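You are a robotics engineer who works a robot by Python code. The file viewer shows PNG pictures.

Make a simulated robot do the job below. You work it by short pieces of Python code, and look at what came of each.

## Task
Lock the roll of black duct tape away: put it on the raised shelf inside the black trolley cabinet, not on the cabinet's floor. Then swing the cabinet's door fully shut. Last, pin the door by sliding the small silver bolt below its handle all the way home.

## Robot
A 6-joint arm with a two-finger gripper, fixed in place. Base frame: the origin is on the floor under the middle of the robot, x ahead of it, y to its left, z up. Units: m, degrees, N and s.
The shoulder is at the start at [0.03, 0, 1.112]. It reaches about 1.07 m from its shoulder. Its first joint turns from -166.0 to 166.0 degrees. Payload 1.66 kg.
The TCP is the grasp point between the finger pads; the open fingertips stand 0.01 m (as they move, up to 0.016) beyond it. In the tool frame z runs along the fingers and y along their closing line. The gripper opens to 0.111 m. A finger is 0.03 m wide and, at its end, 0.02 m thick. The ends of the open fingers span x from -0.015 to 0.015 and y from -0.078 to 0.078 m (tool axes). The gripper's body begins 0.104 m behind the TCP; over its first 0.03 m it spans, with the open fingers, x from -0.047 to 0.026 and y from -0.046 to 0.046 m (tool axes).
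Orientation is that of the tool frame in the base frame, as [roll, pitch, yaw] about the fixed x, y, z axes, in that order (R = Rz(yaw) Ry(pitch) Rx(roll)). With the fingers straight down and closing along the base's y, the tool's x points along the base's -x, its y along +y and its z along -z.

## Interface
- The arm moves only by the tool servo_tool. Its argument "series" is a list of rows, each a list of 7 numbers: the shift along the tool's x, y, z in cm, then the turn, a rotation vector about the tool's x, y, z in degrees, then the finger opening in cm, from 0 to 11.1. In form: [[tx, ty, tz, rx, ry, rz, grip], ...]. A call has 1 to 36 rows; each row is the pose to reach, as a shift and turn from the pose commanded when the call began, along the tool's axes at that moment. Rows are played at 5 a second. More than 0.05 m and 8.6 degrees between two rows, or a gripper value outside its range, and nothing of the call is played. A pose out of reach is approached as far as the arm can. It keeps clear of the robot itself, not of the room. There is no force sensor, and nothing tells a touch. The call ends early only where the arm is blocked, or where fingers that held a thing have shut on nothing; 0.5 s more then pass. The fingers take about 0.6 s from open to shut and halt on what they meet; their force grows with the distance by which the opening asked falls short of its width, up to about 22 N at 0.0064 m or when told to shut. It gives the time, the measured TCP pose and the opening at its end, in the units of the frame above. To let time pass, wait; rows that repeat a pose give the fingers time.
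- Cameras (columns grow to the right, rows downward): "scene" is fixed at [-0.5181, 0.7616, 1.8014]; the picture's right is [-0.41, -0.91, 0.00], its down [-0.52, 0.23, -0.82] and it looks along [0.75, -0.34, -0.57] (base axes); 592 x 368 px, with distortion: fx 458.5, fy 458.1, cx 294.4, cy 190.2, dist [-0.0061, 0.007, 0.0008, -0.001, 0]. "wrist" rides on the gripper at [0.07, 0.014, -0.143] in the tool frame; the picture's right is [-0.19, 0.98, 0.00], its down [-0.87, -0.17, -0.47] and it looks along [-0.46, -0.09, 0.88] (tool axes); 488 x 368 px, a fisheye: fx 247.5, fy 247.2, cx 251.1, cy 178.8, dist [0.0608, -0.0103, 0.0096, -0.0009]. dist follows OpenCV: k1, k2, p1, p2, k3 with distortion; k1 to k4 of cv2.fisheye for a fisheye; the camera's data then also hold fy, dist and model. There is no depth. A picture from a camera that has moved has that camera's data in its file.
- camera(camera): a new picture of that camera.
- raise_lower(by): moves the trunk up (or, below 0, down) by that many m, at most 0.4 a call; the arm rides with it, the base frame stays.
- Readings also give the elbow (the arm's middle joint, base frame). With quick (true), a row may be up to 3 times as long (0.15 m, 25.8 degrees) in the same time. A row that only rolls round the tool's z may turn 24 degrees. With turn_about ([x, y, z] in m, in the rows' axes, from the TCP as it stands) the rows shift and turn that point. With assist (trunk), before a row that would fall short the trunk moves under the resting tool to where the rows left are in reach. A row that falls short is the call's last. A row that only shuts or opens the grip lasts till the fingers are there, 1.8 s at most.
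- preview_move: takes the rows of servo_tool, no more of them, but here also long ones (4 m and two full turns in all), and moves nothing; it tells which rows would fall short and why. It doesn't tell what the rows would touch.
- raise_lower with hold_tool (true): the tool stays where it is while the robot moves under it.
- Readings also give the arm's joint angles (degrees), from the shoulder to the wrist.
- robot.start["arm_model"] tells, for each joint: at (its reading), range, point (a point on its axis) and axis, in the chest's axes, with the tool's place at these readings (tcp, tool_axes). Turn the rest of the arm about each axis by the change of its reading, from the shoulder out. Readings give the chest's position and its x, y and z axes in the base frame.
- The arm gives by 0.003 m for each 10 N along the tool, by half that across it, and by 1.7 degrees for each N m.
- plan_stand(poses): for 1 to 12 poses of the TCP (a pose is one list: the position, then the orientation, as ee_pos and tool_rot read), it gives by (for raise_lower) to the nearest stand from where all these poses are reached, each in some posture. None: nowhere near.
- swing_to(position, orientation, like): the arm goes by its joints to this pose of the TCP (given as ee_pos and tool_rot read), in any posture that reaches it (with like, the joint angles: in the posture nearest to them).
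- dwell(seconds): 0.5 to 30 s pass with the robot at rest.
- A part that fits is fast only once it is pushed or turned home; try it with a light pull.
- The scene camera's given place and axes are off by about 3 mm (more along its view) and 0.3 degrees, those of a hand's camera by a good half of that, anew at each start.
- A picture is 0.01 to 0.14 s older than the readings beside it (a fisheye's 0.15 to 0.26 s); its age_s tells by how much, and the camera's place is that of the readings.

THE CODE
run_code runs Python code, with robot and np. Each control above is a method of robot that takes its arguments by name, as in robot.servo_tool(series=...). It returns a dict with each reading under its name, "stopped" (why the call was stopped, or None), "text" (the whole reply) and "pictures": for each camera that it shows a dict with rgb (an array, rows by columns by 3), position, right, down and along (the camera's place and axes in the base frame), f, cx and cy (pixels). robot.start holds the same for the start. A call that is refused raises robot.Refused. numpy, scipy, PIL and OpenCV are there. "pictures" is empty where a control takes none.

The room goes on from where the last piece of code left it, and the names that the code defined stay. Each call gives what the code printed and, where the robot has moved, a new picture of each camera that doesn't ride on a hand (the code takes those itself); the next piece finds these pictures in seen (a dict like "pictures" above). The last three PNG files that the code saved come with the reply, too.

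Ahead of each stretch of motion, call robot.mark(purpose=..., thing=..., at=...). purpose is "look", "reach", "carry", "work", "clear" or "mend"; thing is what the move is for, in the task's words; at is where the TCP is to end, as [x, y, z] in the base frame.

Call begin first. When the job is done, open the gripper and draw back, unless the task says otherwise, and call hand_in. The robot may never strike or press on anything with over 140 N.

Request:
begin()

```text
The code runs in /workdir/runs/start0.
time: 0.0
ee_pos: [0.1614, 0.385, 1.2554]
tool_rot: [179.9, 0.1, 179.9]
width: 0.111
joint angles: [-71.2, -5.8, 0.0, 86.4, 0.0, 90.0, 71.2]
elbow: [0.0164, -0.0373, 1.4871]
trunk travel left (down, up): [-0.11, 0.48]
chest position: [0.0001, -0.0003, 1.1115]
chest axes: [[1.0, 0.0002, 0.0], [-0.0002, 1.0, 0.0], [0.0, 0.0, 1.0]]
at 0 s; pictures: scene
```

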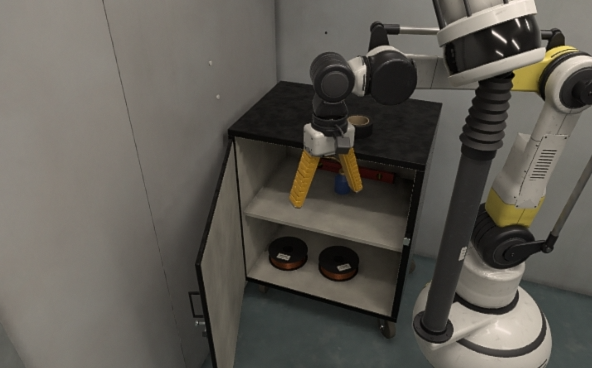

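```python
import cv2
from PIL import Image
print({k:v for k,v in robot.start.items() if k not in('pictures',)})
s=robot.camera(camera='scene'); w=robot.camera(camera='wrist')
for r in (s,w):
    for k,p in r['pictures'].items():
        print(k,{a:b for a,b in p.items() if a!='rgb'})
S0=s['pictures']['scene'];W0=w['pictures']['wrist']
Image.fromarray(S0['rgb']).resize((1776,1104),Image.BICUBIC).save('s.png')
Image.fromarray(W0['rgb']).resize((1464,1104),Image.BICUBIC).save('w.png')
```

```text
{'stopped': None, 'text': 'time: 0.0\nee_pos: [0.1614, 0.385, 1.2554]\ntool_rot: [179.9, 0.1, 179.9]\nwidth: 0.111\njoint angles: [-71.2, -5.8, 0.0, 86.4, 0.0, 90.0, 71.2]\nelbow: [0.0164, -0.0373, 1.4871]\ntrunk travel left (down, up): [-0.11, 0.48]\nchest position: [0.0001, -0.0003, 1.1115]\nchest axes: [[1.0, 0.0002, 0.0], [-0.0002, 1.0, 0.0], [0.0, 0.0, 1.0]]', 'time': 0.0, 'ee_pos': [0.1614, 0.385, 1.2554], 'tool_rot': [179.9, 0.1, 179.9], 'width': 0.111, 'joint angles': [-71.2, -5.8, 0.0, 86.4, 0.0, 90.0, 71.2], 'elbow': [0.0164, -0.0373, 1.4871], 'trunk travel left (down, up)': [-0.11, 0.48], 'chest position': [0.0001, -0.0003, 1.1115], 'chest axes': [[1.0, 0.0002, 0.0], [-0.0002, 1.0, 0.0], [0.0, 0.0, 1.0]], 'arm_model': {'at': [-71.2, -5.83, 0.0, 86.44, 0.0, 90.0, 71.18], 'range': [[-164.0, 164.0], [-52.0, 84.0], [0.0, 0.0], [28.0, 167.0], [-164.0, 164.0], [-115.0, 115.0], [-172.0, 172.0]], 'point': [[0.03, 0.0, -0.1675], [0.03, 0.0, 0.0], [0.0263, -0.0108, 0.1117], [0.0177, -0.036, 0.3725], [0.1289, 0.2905, 0.3939], [0.1611, 0.3852, 0.3939], [0.1611, 0.3852, 0.3289]], 'axis': [[0.0, 0.0, -1.0], [0.0, 0.0, 0.0], [0.0, 0.0, 0.0], [0.0, 0.0, 0.0], [0.3223, 0.9467, 0.0], [-0.9466, 0.3223, 0.0], [0.0001, 0.0, -1.0]], 'slides': [False, False, False, False, False, False, False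], 'tcp': [0.1612, 0.3852, 0.144], 'tool_axes': [[-1.0, -0.0004, -0.0001], [-0.0003, 1.0, 0.0], [0.0001, 0.0, -1.0]]}}
scene {'position': array([-0.5181,  0.7616,  1.8014]), 'right': array([-0.413 , -0.9107,  0.    ]), 'down': array([-0.5151,  0.2336, -0.8247]), 'along': array([ 0.751 , -0.3406, -0.5656]), 'f': 458.5, 'cx': 294.4, 'cy': 190.2, 'fy': 458.1, 'dist': array([-0.0061,  0.007 ,  0.0008, -0.001 ,  0.    ]), 'model': 'radial', 'age_s': 0.116}
wrist {'position': array([0.0912, 0.398 , 1.399 ]), 'right': array([0.1897, 0.9818, 0.001 ]), 'down': array([ 0.8662, -0.1678,  0.4707]), 'along': array([ 0.4623, -0.0884, -0.8823]), 'f': 247.5, 'cx': 251.1, 'cy': 178.8, 'fy': 247.2, 'dist': array([ 0.0608, -0.0103,  0.0096, -0.0009]), 'model': 'fisheye', 'age_s': 0.195}
at 0 s; pictures: s.png, w.png
```

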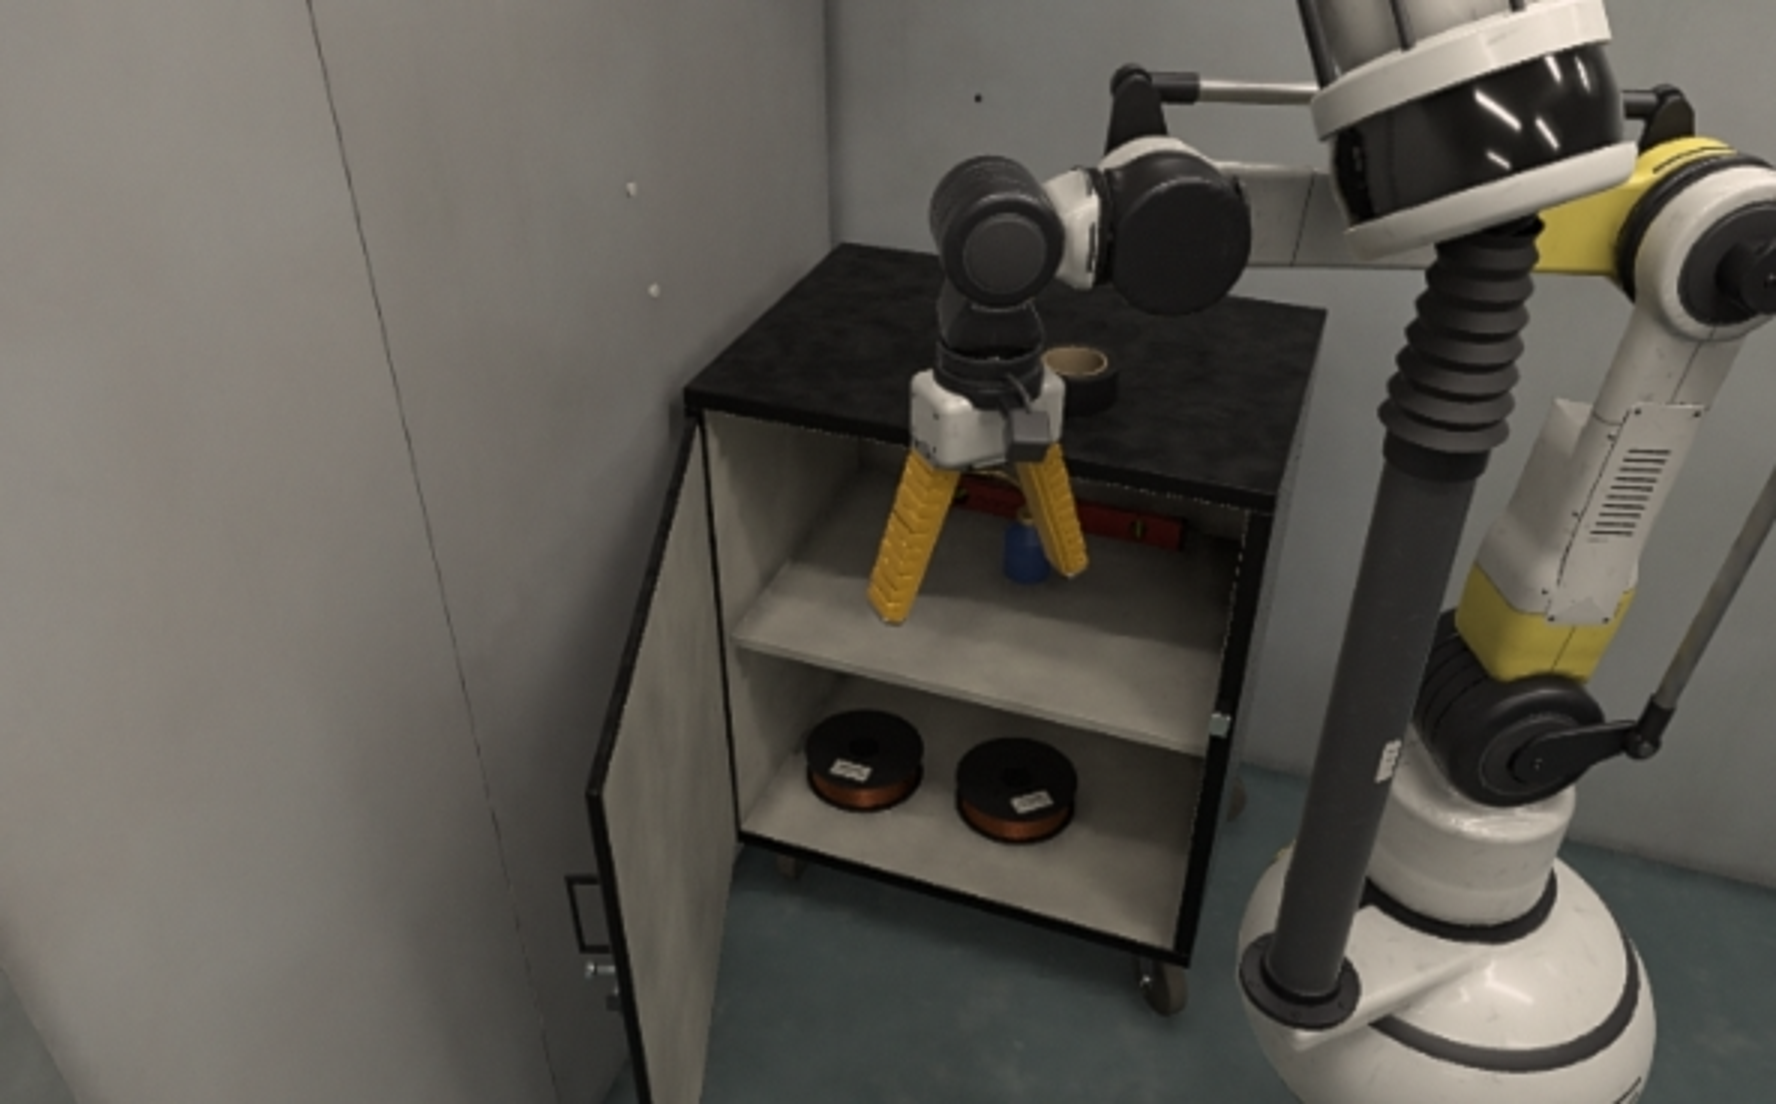

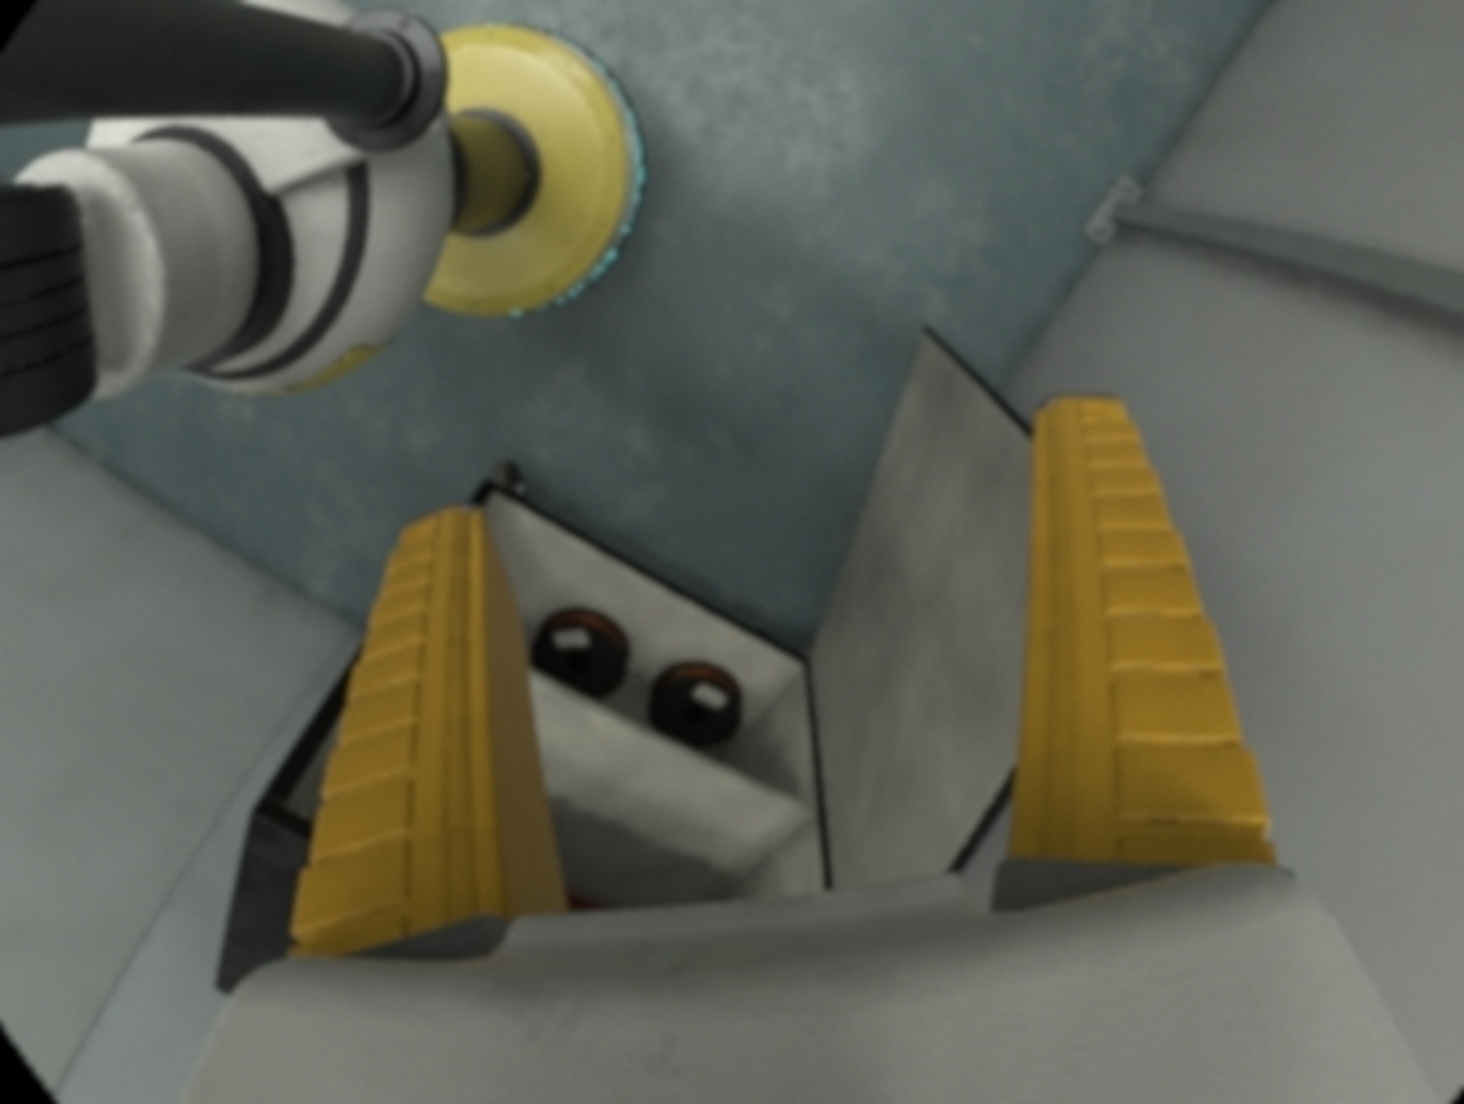

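```python
from scipy.spatial.transform import Rotation as Rot
from scipy.optimize import least_squares
np.set_printoptions(precision=4,suppress=True,linewidth=150)
def Kof(p): return np.array([[p['f'],0,p['cx']],[0,p['fy'],p['cy']],[0,0,1.]])
def Rof(p):
    M=np.stack([p['right'],p['down'],p['along']],1); u,s,v=np.linalg.svd(M); return u@v
def ray(p,uv):
    a=np.array(uv,float).reshape(1,1,2)
    if p['model']=='fisheye': n=cv2.fisheye.undistortPoints(a,Kof(p),np.array(p['dist'],float))
    else: n=cv2.undistortPoints(a,Kof(p),np.array(p['dist'],float))
    d=Rof(p)@np.array([n[0,0,0],n[0,0,1],1]); return np.array(p['position'],float),d/np.linalg.norm(d)
def proj(p,X):
    X=np.atleast_2d(np.array(X,float)); c=(X-p['position'])@Rof(p)
    if p['model']=='fisheye':
        r=np.hypot(c[:,0],c[:,1]); th=np.arctan2(r,c[:,2]);k=p['dist']
        td=th*(1+k[0]*th**2+k[1]*th**4+k[2]*th**6+k[3]*th**8)
        return np.stack([p['cx']+p['f']*td*c[:,0]/r,p['cy']+p['fy']*td*c[:,1]/r],1)
    return cv2.projectPoints(c.reshape(-1,1,3),np.zeros(3),np.zeros(3),Kof(p),np.array(p['dist'],float))[0].reshape(-1,2)
def tri(*obs):
    A=np.zeros((3,3));b=np.zeros(3);rs=[]
    for p,uv in obs:
        o,d=ray(p,uv);M=np.eye(3)-np.outer(d,d);A+=M;b+=M@o;rs.append((o,M))
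    X=np.linalg.solve(A,b);return X,[round(float(np.linalg.norm(M@(X-o))),4) for o,M in rs]
def onz(p,uv,z):
    o,d=ray(p,uv);return o+d*(z-o[2])/d[2]
def onplane(p,uv,P,n):
    o,d=ray(p,uv);return o+d*((np.array(P)-o)@n)/(d@n)
def crop(p,x0,y0,x1,y1,name,sc=None,gam=1.0,pts=None,lines=None):
    if sc is None: sc=max(1,int(min(1400/(x1-x0),1100/(y1-y0))))
    im=p['rgb'][y0:y1,x0:x1].astype(np.float32)/255
    im=(np.clip(im,0,1)**gam*255).astype(np.uint8)
    im=cv2.resize(im,None,fx=sc,fy=sc,interpolation=cv2.INTER_CUBIC)
    st=10 if (x1-x0)<=200 else 20
    for x in range((x0//st+1)*st,x1,st):
        X=int((x-x0+.5)*sc);cv2.line(im,(X,0),(X,8),(0,255,0),1);cv2.putText(im,str(x),(X-12,20),0,.4,(0,255,0),1)
    for y in range((y0//st+1)*st,y1,st):
        Y=int((y-y0+.5)*sc);cv2.line(im,(0,Y),(8,Y),(0,255,0),1);cv2.putText(im,str(y),(10,Y+4),0,.4,(0,255,0),1)
    f=lambda q:(int(round((q[0]-x0+.5)*sc)),int(round((q[1]-y0+.5)*sc)))
    if pts is not None:
        for q in proj(p,pts): cv2.circle(im,f(q),3,(255,0,0),-1)
    if lines is not None:
        for a,b in lines:
            q=proj(p,np.linspace(a,b,20))
            for i in range(19): cv2.line(im,f(q[i]),f(q[i+1]),(255,0,255),1)
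    Image.fromarray(im).save(name); print(name,'scale',sc,'origin',x0,y0)
t3=lambda x,y:((x+.5)/3-.5,(y+.5)/3-.5)
for n,a,b in [('floorR',(1172,948),(493,491)),('floorL',(742,830),(805,661)),('topR',(1277,497),(257,812)),('shelfL',(735,637),(812,810)),('sp1',(851,770),(709,696)),('sp2',(1031,802),(571,640))]:
    print(n,tri((S0,t3(*a)),(W0,t3(*b))))
crop(S0,320,95,400,155,'a.png',gam=.55)
crop(S0,175,250,255,368,'b.png',gam=.7)
crop(S0,370,200,440,280,'c.png',gam=.7)
```

```text
floorR (array([ 0.5222, -0.1635,  0.229 ]), [0.0032, 0.0032])
floorL (array([0.9706, 0.3287, 0.262 ]), [0.0001, 0.0001])
topR (array([ 0.5512, -0.2312,  0.9556]), [0.0029, 0.0029])
shelfL (array([0.9636, 0.3187, 0.6405]), [0.0009, 0.0009])
sp1 (array([0.9936, 0.1351, 0.295 ]), [0.0008, 0.0008])
sp2 (array([ 0.831 , -0.1016,  0.2728]), [0.003, 0.003])
a.png scale 17 origin 320 95
b.png scale 9 origin 175 250
c.png scale 13 origin 370 200
at 0 s; pictures: a.png, b.png, c.png
```

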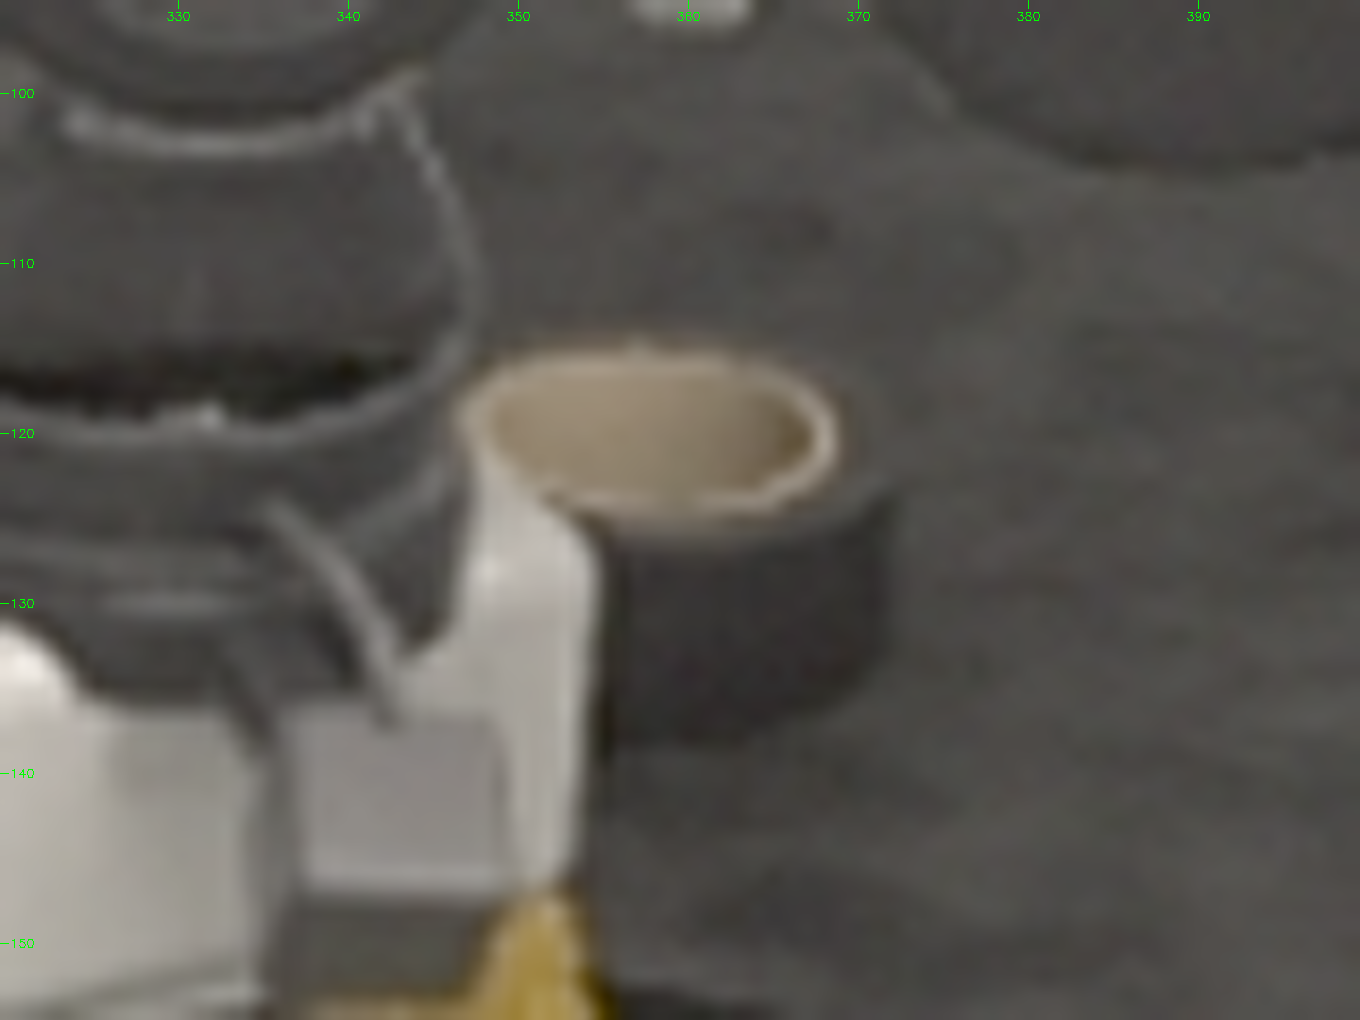

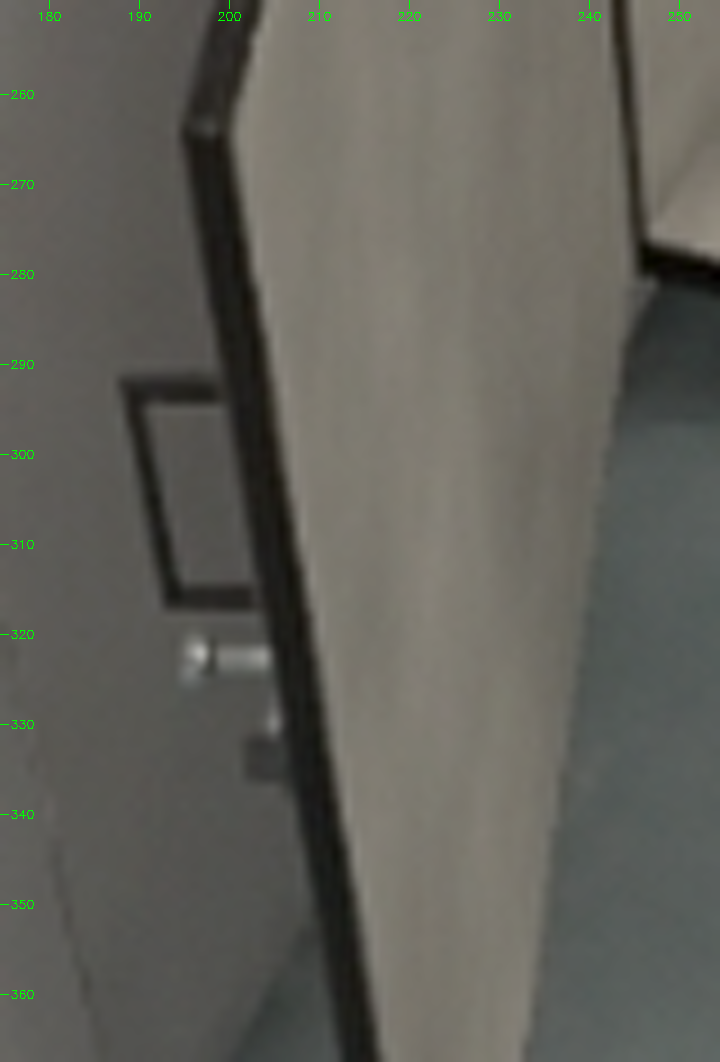

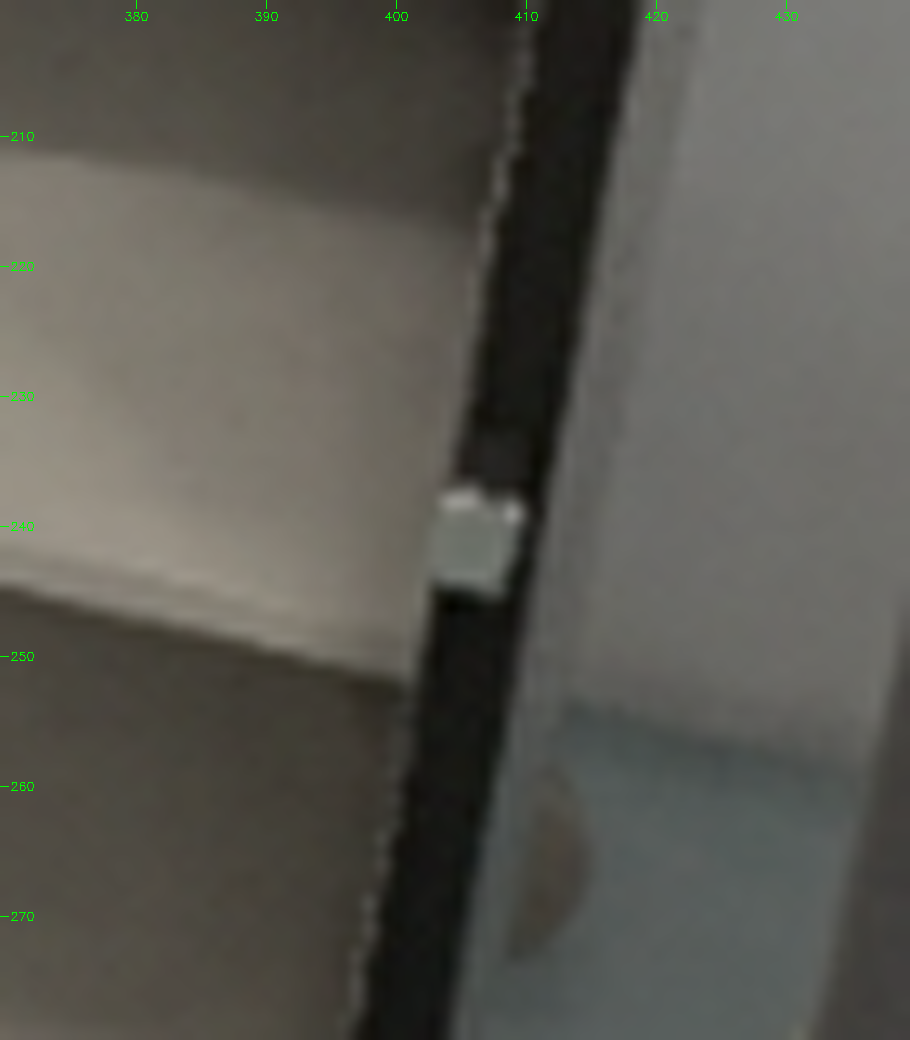

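```python
crop(S0,215,70,455,220,'a.png',gam=.55)
crop(S0,215,195,455,345,'b.png',gam=.55)
crop(W0,60,90,360,340,'c.png',gam=.6)
```

```text
a.png scale 5 origin 215 70
b.png scale 5 origin 215 195
c.png scale 4 origin 60 90
at 0 s; pictures: a.png, b.png, c.png
```

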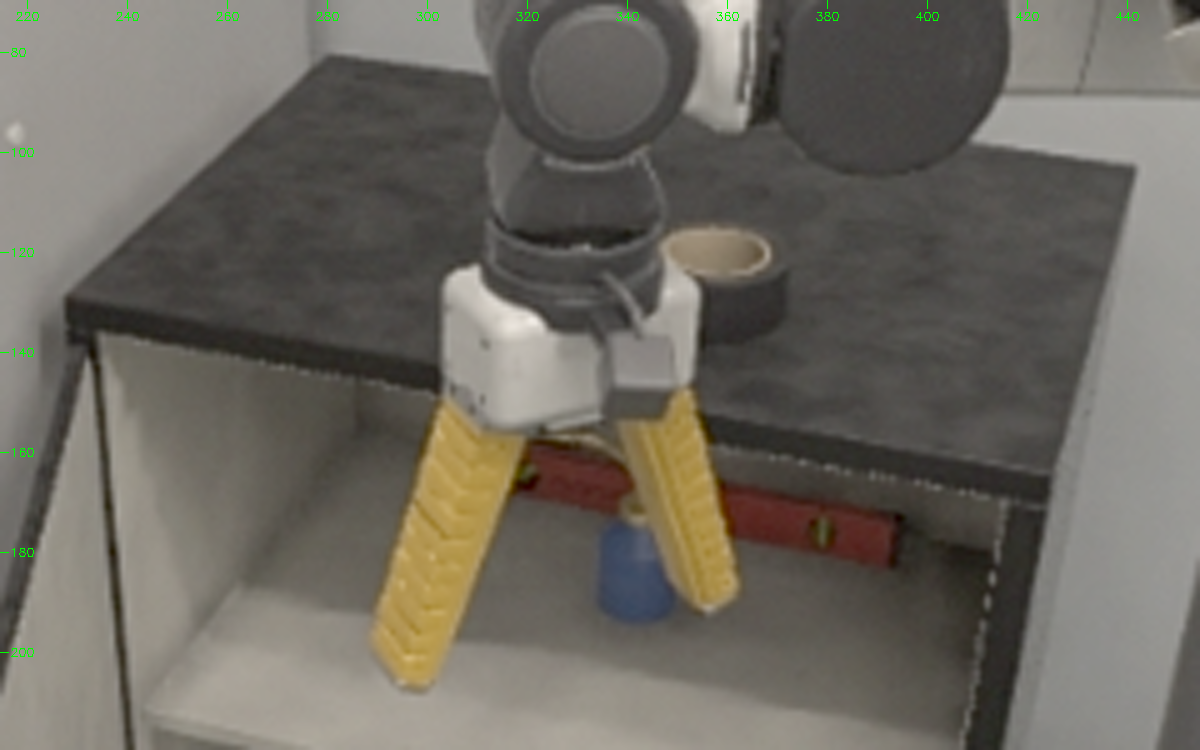

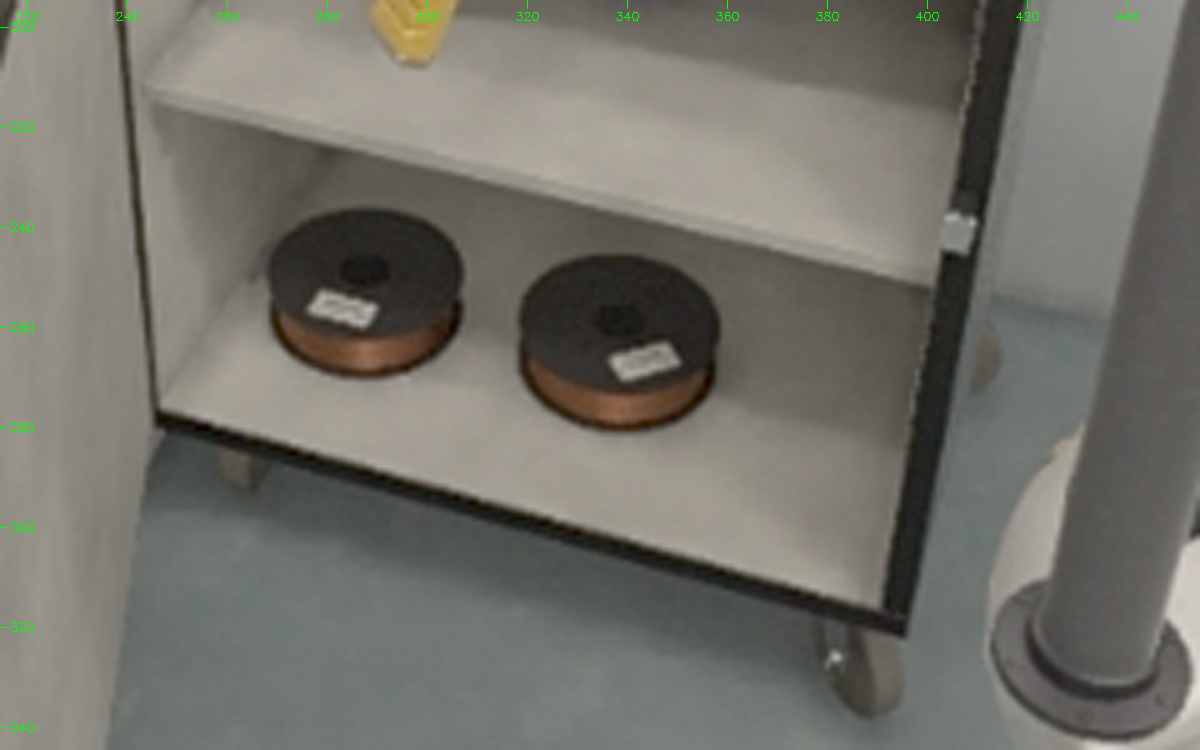

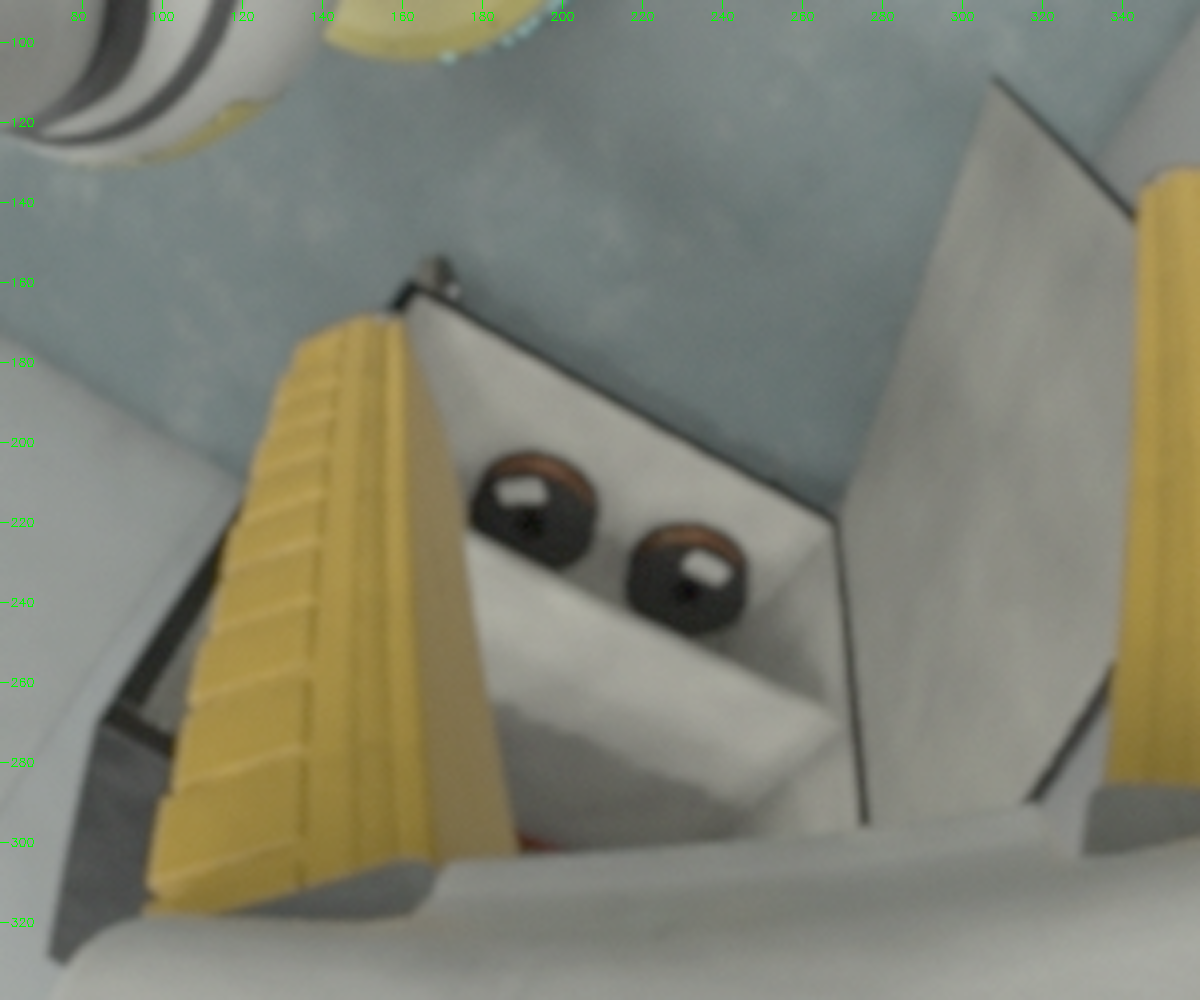

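```python
A=lambda x,y:(215+x/5-.5,70+y/5-.5)
B=lambda x,y:(215+x/5-.5,195+y/5-.5)
C=lambda x,y:(60+x/4-.5,90+y/4-.5)
names='ox oy yaw W zf zs zt ds l r f b'.split()
def frame(q):
    a=q['yaw'];v=np.array([np.cos(a),np.sin(a),0]);u=np.array([np.sin(a),-np.cos(a),0])
    return lambda U,V,Z:np.array([q['ox'],q['oy'],Z])+U*u+V*v
def obsl(q):
    F=frame(q)
    return [(S0,B(161,409),F(0,0,q['zf'])),(S0,B(883,610),F(q['W'],0,q['zf'])),
     (W0,C(832,524),F(0,0,q['zf'])),(W0,C(418,295),F(q['W'],0,q['zf'])),
     (S0,A(66,297),F(-q['l'],-q['f'],q['zt'])),(S0,A(1053,476),F(q['W']+q['r'],-q['f'],q['zt'])),
     (S0,A(329,56),F(-q['l'],q['b'],q['zt'])),(S0,A(1138,167),F(q['W']+q['r'],q['b'],q['zt'])),
     (W0,C(100,722),F(q['W']+q['r'],-q['f'],q['zt'])),
     (S0,B(146,86),F(0,q['ds'],q['zs'])),(W0,C(840,722),F(0,q['ds'],q['zs']))]
def res(x):
    q=dict(zip(names,x));return np.concatenate([proj(p,X)[0]-uv for p,uv,X in obsl(q)])
r=least_squares(res,[.97,.33,-.7,.66,.25,.64,.95,.02,.02,.03,.02,.5]);q=dict(zip(names,r.x));print(q,np.degrees(q['yaw']));print(r.fun)
print(np.sqrt(np.diag(np.linalg.inv(r.jac.T@r.jac))))
F=frame(q)
for p,uv,X in obsl(q): print(X)
print('caster',onz(S0,B(873,715),0))
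print('tape top',onz(S0,(358,120.2),q['zt']+.048),onz(S0,(372,122),q['zt']+.048),onz(S0,(369,120.5),q['zt']+.048),onz(S0,(359,138.5),q['zt']))
print('door top',onz(S0,(197.5,264),q['zt']-.03),onz(S0,A(80,345),q['zt']-.03),'door bottom',onz(W0,C(993,77),q['zf']-.02))
print('oil',onz(S0,A(636,605),q['zs']))
```

```text
{'ox': np.float64(1.0004144768900856), 'oy': np.float64(0.3210283833549007), 'yaw': np.float64(-0.7860096527058213), 'W': np.float64(0.6839487303097668), 'zf': np.float64(0.23136169578540053), 'zs': np.float64(0.6031352808247064), 'zt': np.float64(0.9679954043322585), 'ds': np.float64(0.016479391726606632), 'l': np.float64(0.06588225033566525), 'r': np.float64(0.024242562575675745), 'f': np.float64(-0.056895744546691336), 'b': np.float64(0.62513527295189)} -45.03503575658715
[ 0.1146  0.0774 -0.9094  0.0117 -0.292   0.4676 -0.8799 -0.727  -0.5239  0.807   0.0323  0.7207  0.4627 -0.0694 -0.2037  0.4115 -0.7319  1.4016
 -0.2676  0.3246 -0.2159  0.3732]
[0.0153 0.0049 0.0053 0.0095 0.0172 0.0137 0.0126 0.0086 0.0154 0.0042 0.0253 0.0341]
[1.0004 0.321  0.2314]
[ 0.5165 -0.1623  0.2314]
[1.0004 0.321  0.2314]
[ 0.5165 -0.1623  0.2314]
[1.0872 0.3273 0.968 ]
[ 0.5395 -0.2197  0.968 ]
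[ 1.4888 -0.0747  0.968 ]
[ 0.9411 -0.6217  0.968 ]
[ 0.5395 -0.2197  0.968 ]
[1.0121 0.3094 0.6031]
[1.0121 0.3094 0.6031]
caster [ 0.5659 -0.2224  0.    ]
tape top [ 0.8625 -0.137   1.016 ] [ 0.8264 -0.1783  1.016 ] [ 0.8425 -0.1747  1.016 ] [ 0.8066 -0.1123  0.968 ]
door top [0.4157 0.6248 0.938 ] [1.0657 0.3229 0.938 ] door bottom [0.3852 0.624  0.2114]
oil [ 0.9806 -0.1579  0.6031]
at 0 s; pictures: none, as the robot has not moved
```

```python
def Rtool(head,tilt,roll=0):
    # tool z tilted from straight down toward heading; camera on the near/lower side
    return Rot.from_euler('z',head,degrees=True)*Rot.from_euler('y',-tilt,degrees=True)*Rot.from_matrix(np.diag([-1.,1,-1]))*Rot.from_euler('z',roll,degrees=True)
cmd={'p':np.array([0.1613,0.385,1.2555]),'R':Rtool(0,0),'g':0.111}
def mkrows(poses):
    rows=[]
    for p,R,g in poses:
        t=cmd['R'].inv().apply(np.array(p)-cmd['p'])*100; rv=(cmd['R'].inv()*R).as_rotvec(degrees=True)
        rows.append([float(x) for x in (*t,*rv,min(11.1,max(0,g*100)))])
    return rows
def path(wps,step=.04,ang=6.5,smooth=0.0,ramp=2.0,nmin=2):
    # wps: list of (p,R,g); polyline with rounded corners and eased ends
    W=[(cmd['p'],cmd['R'],cmd['g'])]+[(np.array(p,float),R,g) for p,R,g in wps]
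    X=np.array([np.r_[p,(cmd['R'].inv()*R).as_rotvec(degrees=True),g] for p,R,g in W])
    L=lambda X:np.r_[0,np.cumsum(np.maximum(np.maximum(np.linalg.norm(np.diff(X[:,:3],axis=0),axis=1)/step,np.linalg.norm(np.diff(X[:,3:6],axis=0),axis=1)/ang),1e-6))]
    s=L(X); ss=np.linspace(0,s[-1],801); D=np.stack([np.interp(ss,s,X[:,i]) for i in range(7)],1)
    if smooth>0:
        k=min(399,int(smooth/step/(ss[1]-ss[0])))
        if k>0:
            E=np.r_[2*D[0]-D[k:0:-1],D,2*D[-1]-D[-2:-k-2:-1]]
            D=np.stack([np.convolve(E[:,i],np.ones(2*k+1)/(2*k+1),'valid') for i in range(7)],1)
    s=L(D); n=max(nmin,int(np.ceil(s[-1]+ramp)))
    t=np.linspace(0,n,n*20+1); rr=min(ramp,n/2); v=np.minimum(1,np.minimum(t,n-t)/rr); c=np.r_[0,np.cumsum((v[1:]+v[:-1])/2)]; c=c/c[-1]*s[-1]
    out=[]
    for i in range(1,n+1):
        x=np.array([np.interp(c[i*20],s,D[:,j]) for j in range(7)])
        out.append((x[:3],cmd['R']*Rot.from_rotvec(x[3:6],degrees=True),x[6]))
    return out
def prev(poses): 
    r=robot.preview_move(series=mkrows(poses)); print(len(poses),'rows:',r['text']); return r
def run(poses,**kw):
    global last
    r=robot.servo_tool(series=mkrows(poses),**kw); last=r
    p,R,g=poses[-1]; cmd.update(p=np.array(p,float),R=R,g=g)
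    Rm=Rot.from_euler('xyz',r['tool_rot'],degrees=True)
    print(r['text']);print('stopped',r['stopped'],'err mm',(np.array(r['ee_pos'])-p)*1000,'deg',(Rm*R.inv()).as_rotvec(degrees=True)); return r
def pics():
    return robot.camera(camera='scene')['pictures']['scene'],robot.camera(camera='wrist')['pictures']['wrist']
print(robot.plan_stand(poses=[[*p,*Rtool(h,t).as_euler('xyz',degrees=True)] for p,h,t in [((.87,-.09,1.0),-20,30),((.83,-.02,.635),-35,30),((.55,.62,.88),20,20),((.56,-.07,.68),-45,60)]])['text'])
P=path([((.76,-.055,1.16),Rtool(-20,30),.056)])
pr=prev(P)
```

```text
by: None
21 rows: every row is in reach
at 0 s; pictures: scene
```

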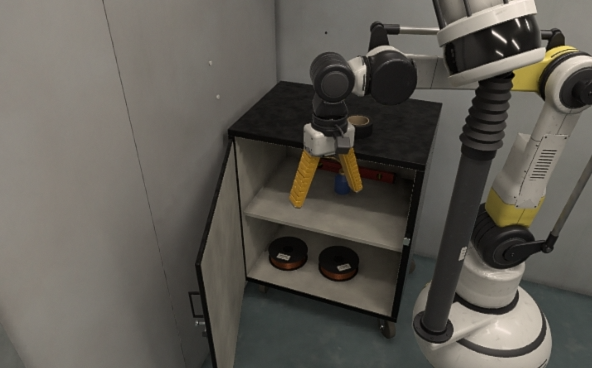

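```python
def ps(p,h,t,roll=0): return robot.plan_stand(poses=[[*[float(x) for x in p],*Rtool(h,t,roll).as_euler('xyz',degrees=True)]])['text']
for p,h,t in [((.87,-.09,1.0),-20,30),((.83,-.02,.635),-35,30),((.83,-.02,.635),-20,30),((.8,-.05,.635),-20,30),((.8,-.05,.635),-20,35),((.8,-.05,.635),-20,45),((.55,.62,.88),20,20),((.56,-.07,.68),-45,60),((.56,-.07,.68),-45,45),((.56,-.07,.68),-45,30),((.56,-.07,.68),-45,90),((.6,-.03,.88),-45,30)]:
    print(p,h,t,ps(p,h,t)); prev([(np.array(p),Rtool(h,t),.05)])
```

```text
(0.87, -0.09, 1.0) -20 30 by: 0.1
1 rows: every row is in reach
(0.83, -0.02, 0.635) -35 30 by: -0.1
1 rows: would fall short: row 1 (row 1: joint 2 at its end (1 is at the shoulder); short by 0.035 m and 2.0 degrees; the last pose is in reach with the trunk moved by -0.05 m; with assist the robot looks for a place from which the rows are in reach)
(0.83, -0.02, 0.635) -20 30 by: -0.1
1 rows: would fall short: row 1 (row 1: joint 2 at its end (1 is at the shoulder); short by 0.024 m and 1.0 degrees; the last pose is in reach with the trunk moved by -0.05 m; with assist the robot looks for a place from which the rows are in reach)
(0.8, -0.05, 0.635) -20 30 by: -0.1
1 rows: would fall short: row 1 (row 1: joint 2 at its end (1 is at the shoulder); short by 0.005 m and 0.0 degrees; the last pose is in reach with the trunk moved by -0.05 m; with assist the robot looks for a place from which the rows are in reach)
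(0.8, -0.05, 0.635) -20 35 by: -0.1
1 rows: would fall short: row 1 (row 1: joint 2 at its end (1 is at the shoulder); short by 0.007 m and 0.0 degrees; the last pose is in reach with the trunk moved by -0.05 m; with assist the robot looks for a place from which the rows are in reach)
(0.8, -0.05, 0.635) -20 45 by: -0.1
1 rows: would fall short: row 1 (row 1: joint 2 at its end (1 is at the shoulder); short by 0.021 m and 1.0 degrees; the last pose is in reach with the trunk moved by -0.05 m; with assist the robot looks for a place from which the rows are in reach)
(0.55, 0.62, 0.88) 20 20 by: 0.0
1 rows: every row is in reach
(0.56, -0.07, 0.68) -45 60 by: None
1 rows: would fall short: row 1 (row 1: joint 3 at its end (1 is at the shoulder); short by 0.347 m and 30.0 degrees; no clear posture reaches the last pose from here; with assist the robot looks for a place from which the rows are in reach)
(0.56, -0.07, 0.68) -45 45 by: None
1 rows: would fall short: row 1 (row 1: joint 3 at its end (1 is at the shoulder); short by 0.314 m and 23.0 degrees; no clear posture reaches the last pose from here; it does with the tool turned by [4.0, 26.0, -15.0] degrees about the base axes; with assist the robot looks for a place from which the rows are in reach)
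(0.56, -0.07, 0.68) -45 30 by: None
1 rows: would fall short: row 1 (row 1: joint 3 at its end (1 is at the shoulder); short by 0.275 m and 18.0 degrees; no clear posture reaches the last pose from here; it does with the tool turned by [-18.0, 18.0, -15.0] degrees about the base axes; with assist the robot looks for a place from which the rows are in reach)
solution.py:74: UserWarning: Gimbal lock detected. Setting third angle to zero since it is not possible to uniquely determine all angles.
(0.56, -0.07, 0.68) -45 90 by: None
1 rows: would fall short: row 1 (row 1: joint 3 at its end (1 is at the shoulder); short by 0.403 m and 47.0 degrees; no clear posture reaches the last pose from here; with assist the robot looks for a place from which the rows are in reach)
(0.6, -0.03, 0.88) -45 30 by: 0.0
1 rows: every row is in reach
at 0 s; pictures: scene
```

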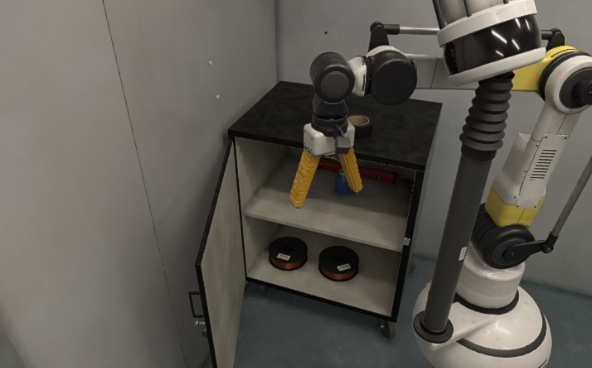

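```python
robot.mark(purpose='reach',thing='roll of black duct tape',at=[.86,-.09,1.01])
r=run(P); JL=[(robot.start['joint angles'],robot.start['ee_pos'],robot.start['tool_rot'],robot.start['elbow'],robot.start['chest position'])]
def logj(r): JL.append((r['joint angles'],r['ee_pos'],r['tool_rot'],r['elbow'],r['chest position']))
logj(r)
S1,W1=pics()
crop(W1,0,0,488,368,'w.png',sc=3,gam=.6)
```

```text
time: 4.7
ee_pos: [0.7599, -0.055, 1.1595]
tool_rot: [-179.9, 29.9, 159.9]
width: 0.0575
joint angles: [1.0, 27.6, 0.0, 101.1, -10.7, 61.9, 21.8]
elbow: [0.2027, -0.0007, 1.4459]
joints allow a turn about the tool's z of: [150.0, -190.0]
trunk travel left (down, up): [-0.11, 0.48]
chest position: [0.0003, -0.0003, 1.1115]
chest axes: [[1.0, 0.0, -0.0002], [0.0, 1.0, 0.0], [0.0002, 0.0, 1.0]]
stopped None err mm [-0.1  0.  -0.5] deg [-0.0471  0.1236 -0.1499]
w.png scale 3 origin 0 0
at 5 s; pictures: scene, w.png
```

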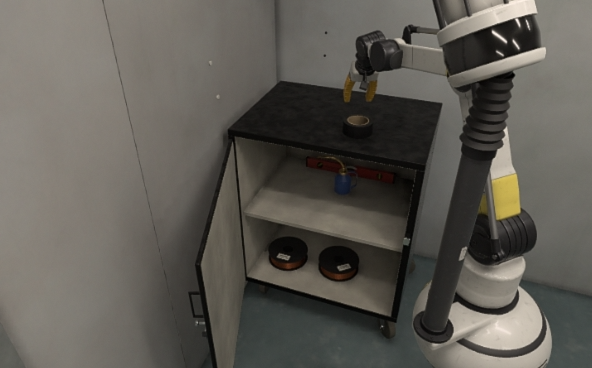

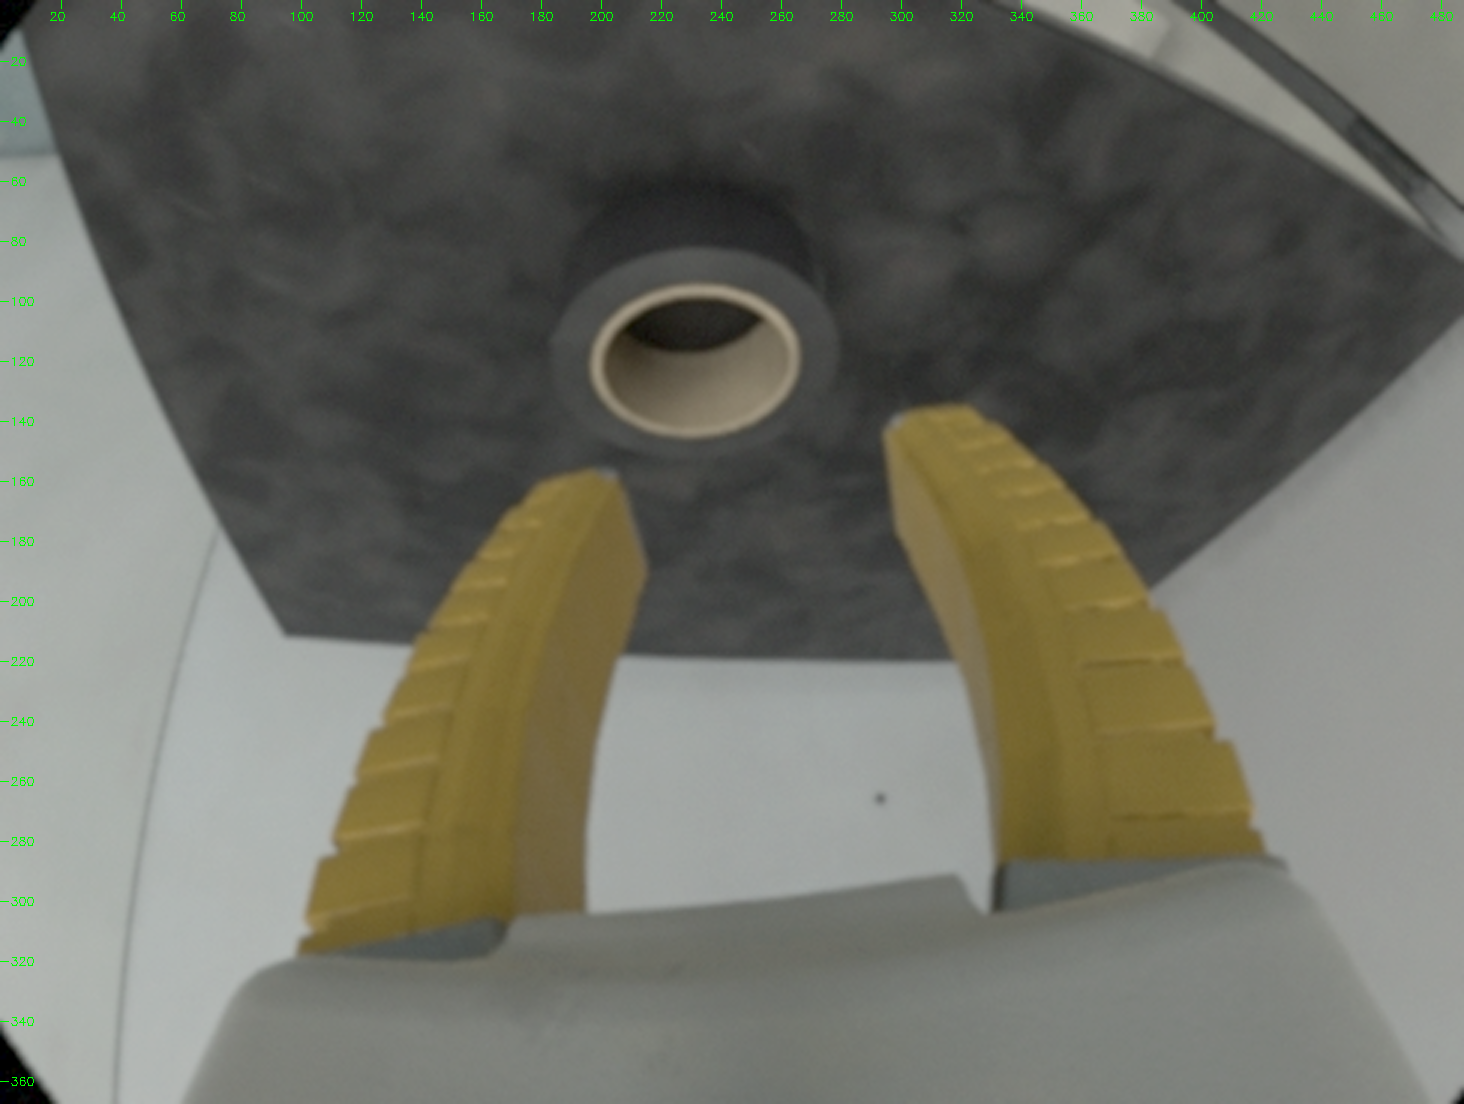

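```python
crop(S1,330,70,390,150,'a.png',gam=.5)
def adj(p,drot,dpos):
    R=Rof(p); R2=R@Rot.from_rotvec(drot,degrees=True).as_matrix()
    o=dict(p);o['right'],o['down'],o['along']=R2.T;o['position']=np.array(p['position'])+R@np.array(dpos);return o
def lineres(p,uv,Pa,Pb):
    o,d=ray(p,uv);n=np.cross(Pa-o,Pb-o);n/=np.linalg.norm(n);return (d@n)*p['f']
def circres(p,uv,c,r):
    X=onz(p,uv,c[2]);e=X-c;Y=c+e/np.linalg.norm(e)*r;return np.linalg.norm(proj(p,Y)[0]-uv)*np.sign(np.linalg.norm(e)-r)
init=dict(ox=1.0,oy=.32,yaw=-.78,W=.68,zf=.23,zs=.6,zt=.99,zi=.95,ds=.02,l=.02,r=.03,f=.0,b=.55,tx=.83,ty=-.12,th=.048,ro=.055,rc=.041,ri=.038)
for k in 'sa sb sc sx sy sz wa wb wc wx wy wz'.split(): init[k]=0.
def cams(q):
    return (lambda p:adj(p,[q['sa'],q['sb'],q['sc']],[q['sx'],q['sy'],q['sz']])),(lambda p:adj(p,[q['wa'],q['wb'],q['wc']],[q['wx'],q['wy'],q['wz']]))
def res1(q):
    F=frame(q);cs,cw=cams(q);s=cs(S0);w0=cw(W0);w1=cw(W1)
    m={id(S0):s,id(W0):w0}
    R=[proj(m[id(p)],X)[0]-uv for p,uv,X in obsl(q)]
    FL,FR,BL,BR=F(-q['l'],-q['f'],q['zt']),F(q['W']+q['r'],-q['f'],q['zt']),F(-q['l'],q['b'],q['zt']),F(q['W']+q['r'],q['b'],q['zt'])
    R.append(proj(w1,BR)[0]-t3(285,635))
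    R.append([lineres(w1,t3(*uv),a,b) for uv,a,b in [((30,50),FR,BR),((120,315),FR,BR),((640,655),BL,BR),((950,660),BL,BR),((1155,586),BL,FL),((1455,322),BL,FL),((1000,4),FL,FR),((1440,254),FL,FR)]])
    R.append([lineres(s,A(98,340),F(0,0,0),F(0,0,1)),lineres(s,A(1008,503),F(q['W'],0,0),F(q['W'],0,1)),lineres(w0,C(861,820),F(0,0,0),F(0,0,1))])
    R.append(proj(w0,F(q['W'],0,q['zi']))[0]-C(137,708))
    c=np.array([q['tx'],q['ty'],q['zt']+q['th']]);cb=c-[0,0,q['th']]
    R.append([circres(w1,t3(*uv),c,q['rc']) for uv in [(590,366),(801,356),(698,283),(690,438)]])
    R.append([circres(w1,t3(*uv),c,q['ro']) for uv in [(551,362),(839,352),(698,247)]])
    R.append([circres(w1,t3(*uv),c,q['ri']) for uv in [(602,366),(790,356),(698,296)]])
    R.append([circres(w1,t3(*uv),cb,q['ri']) for uv in [(690,352)]])
    R.append(proj(s,c)[0]-(358,120.2)); R.append([circres(s,(359,138.5),cb,q['ro'])])
    R.append([q[k]/.3*.7 for k in('sa','sb','sc')]+[q[k]/.003*.7 for k in('sx','sy','sz')]+[q[k]/.17*.7 for k in('wa','wb','wc')]+[q[k]/.0017*.7 for k in('wx','wy','wz')])
    return np.concatenate(R)
def fit(fn,init):
    nm=list(init);r=least_squares(lambda x:fn(dict(zip(nm,x))),[init[k] for k in nm],x_scale='jac',diff_step=None)
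    sd=np.sqrt(np.diag(np.linalg.pinv(r.jac.T@r.jac)))*.7
    print(', '.join(f'{k}={v:.4f}±{e:.4f}' for k,v,e in zip(nm,r.x,sd)));print(np.round(r.fun,1));return dict(zip(nm,r.x))
q=fit(res1,init);F=frame(q);print(np.degrees(q['yaw']))
```

```text
a.png scale 13 origin 330 70
ox=1.0207±0.0113, oy=0.3267±0.0039, yaw=-0.7881±0.0028, W=0.6973±0.0069, zf=0.2094±0.0128, zs=0.5815±0.0102, zt=0.9852±0.0024, zi=0.9636±0.0062, ds=0.0226±0.0050, l=0.0355±0.0065, r=0.0224±0.0019, f=-0.0110±0.0091, b=0.5573±0.0094, tx=0.8238±0.0024, ty=-0.1034±0.0020, th=0.0493±0.0014, ro=0.0580±0.0007, rc=0.0426±0.0006, ri=0.0375±0.0005, sa=-0.1339±0.1057, sb=-0.2250±0.1039, sc=0.1055±0.1322, sx=-0.0007±0.0028, sy=0.0006±0.0028, sz=0.0002±0.0029, wa=-0.0010±0.1189, wb=0.1121±0.1134, wc=-0.1102±0.0969, wx=-0.0004±0.0016, wy=0.0003±0.0016, wz=-0.0003±0.0017
[ 0.  -0.2 -0.   0.2  0.4  0.7  0.1 -0.9 -0.5  0.1 -0.5 -0.2  0.2 -0.3 -0.2  0.1 -0.4  0.2 -0.1  0.1 -0.   0.1 -0.4 -0.1 -0.2  0.3  0.1  0.2  0.5
 -0.   0.7 -1.2 -0.5 -0.4 -0.1  0.5  0.3 -0.2 -0.3  0.2  0.5 -0.2 -0.3  0.5  0.1  0.3 -0.4 -0.1 -0.1 -0.2 -0.3 -0.3 -0.5  0.2 -0.2  0.1  0.1 -0.
  0.5 -0.5 -0.2  0.1 -0.1]
-45.15198119900669
at 5 s; pictures: a.png
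```

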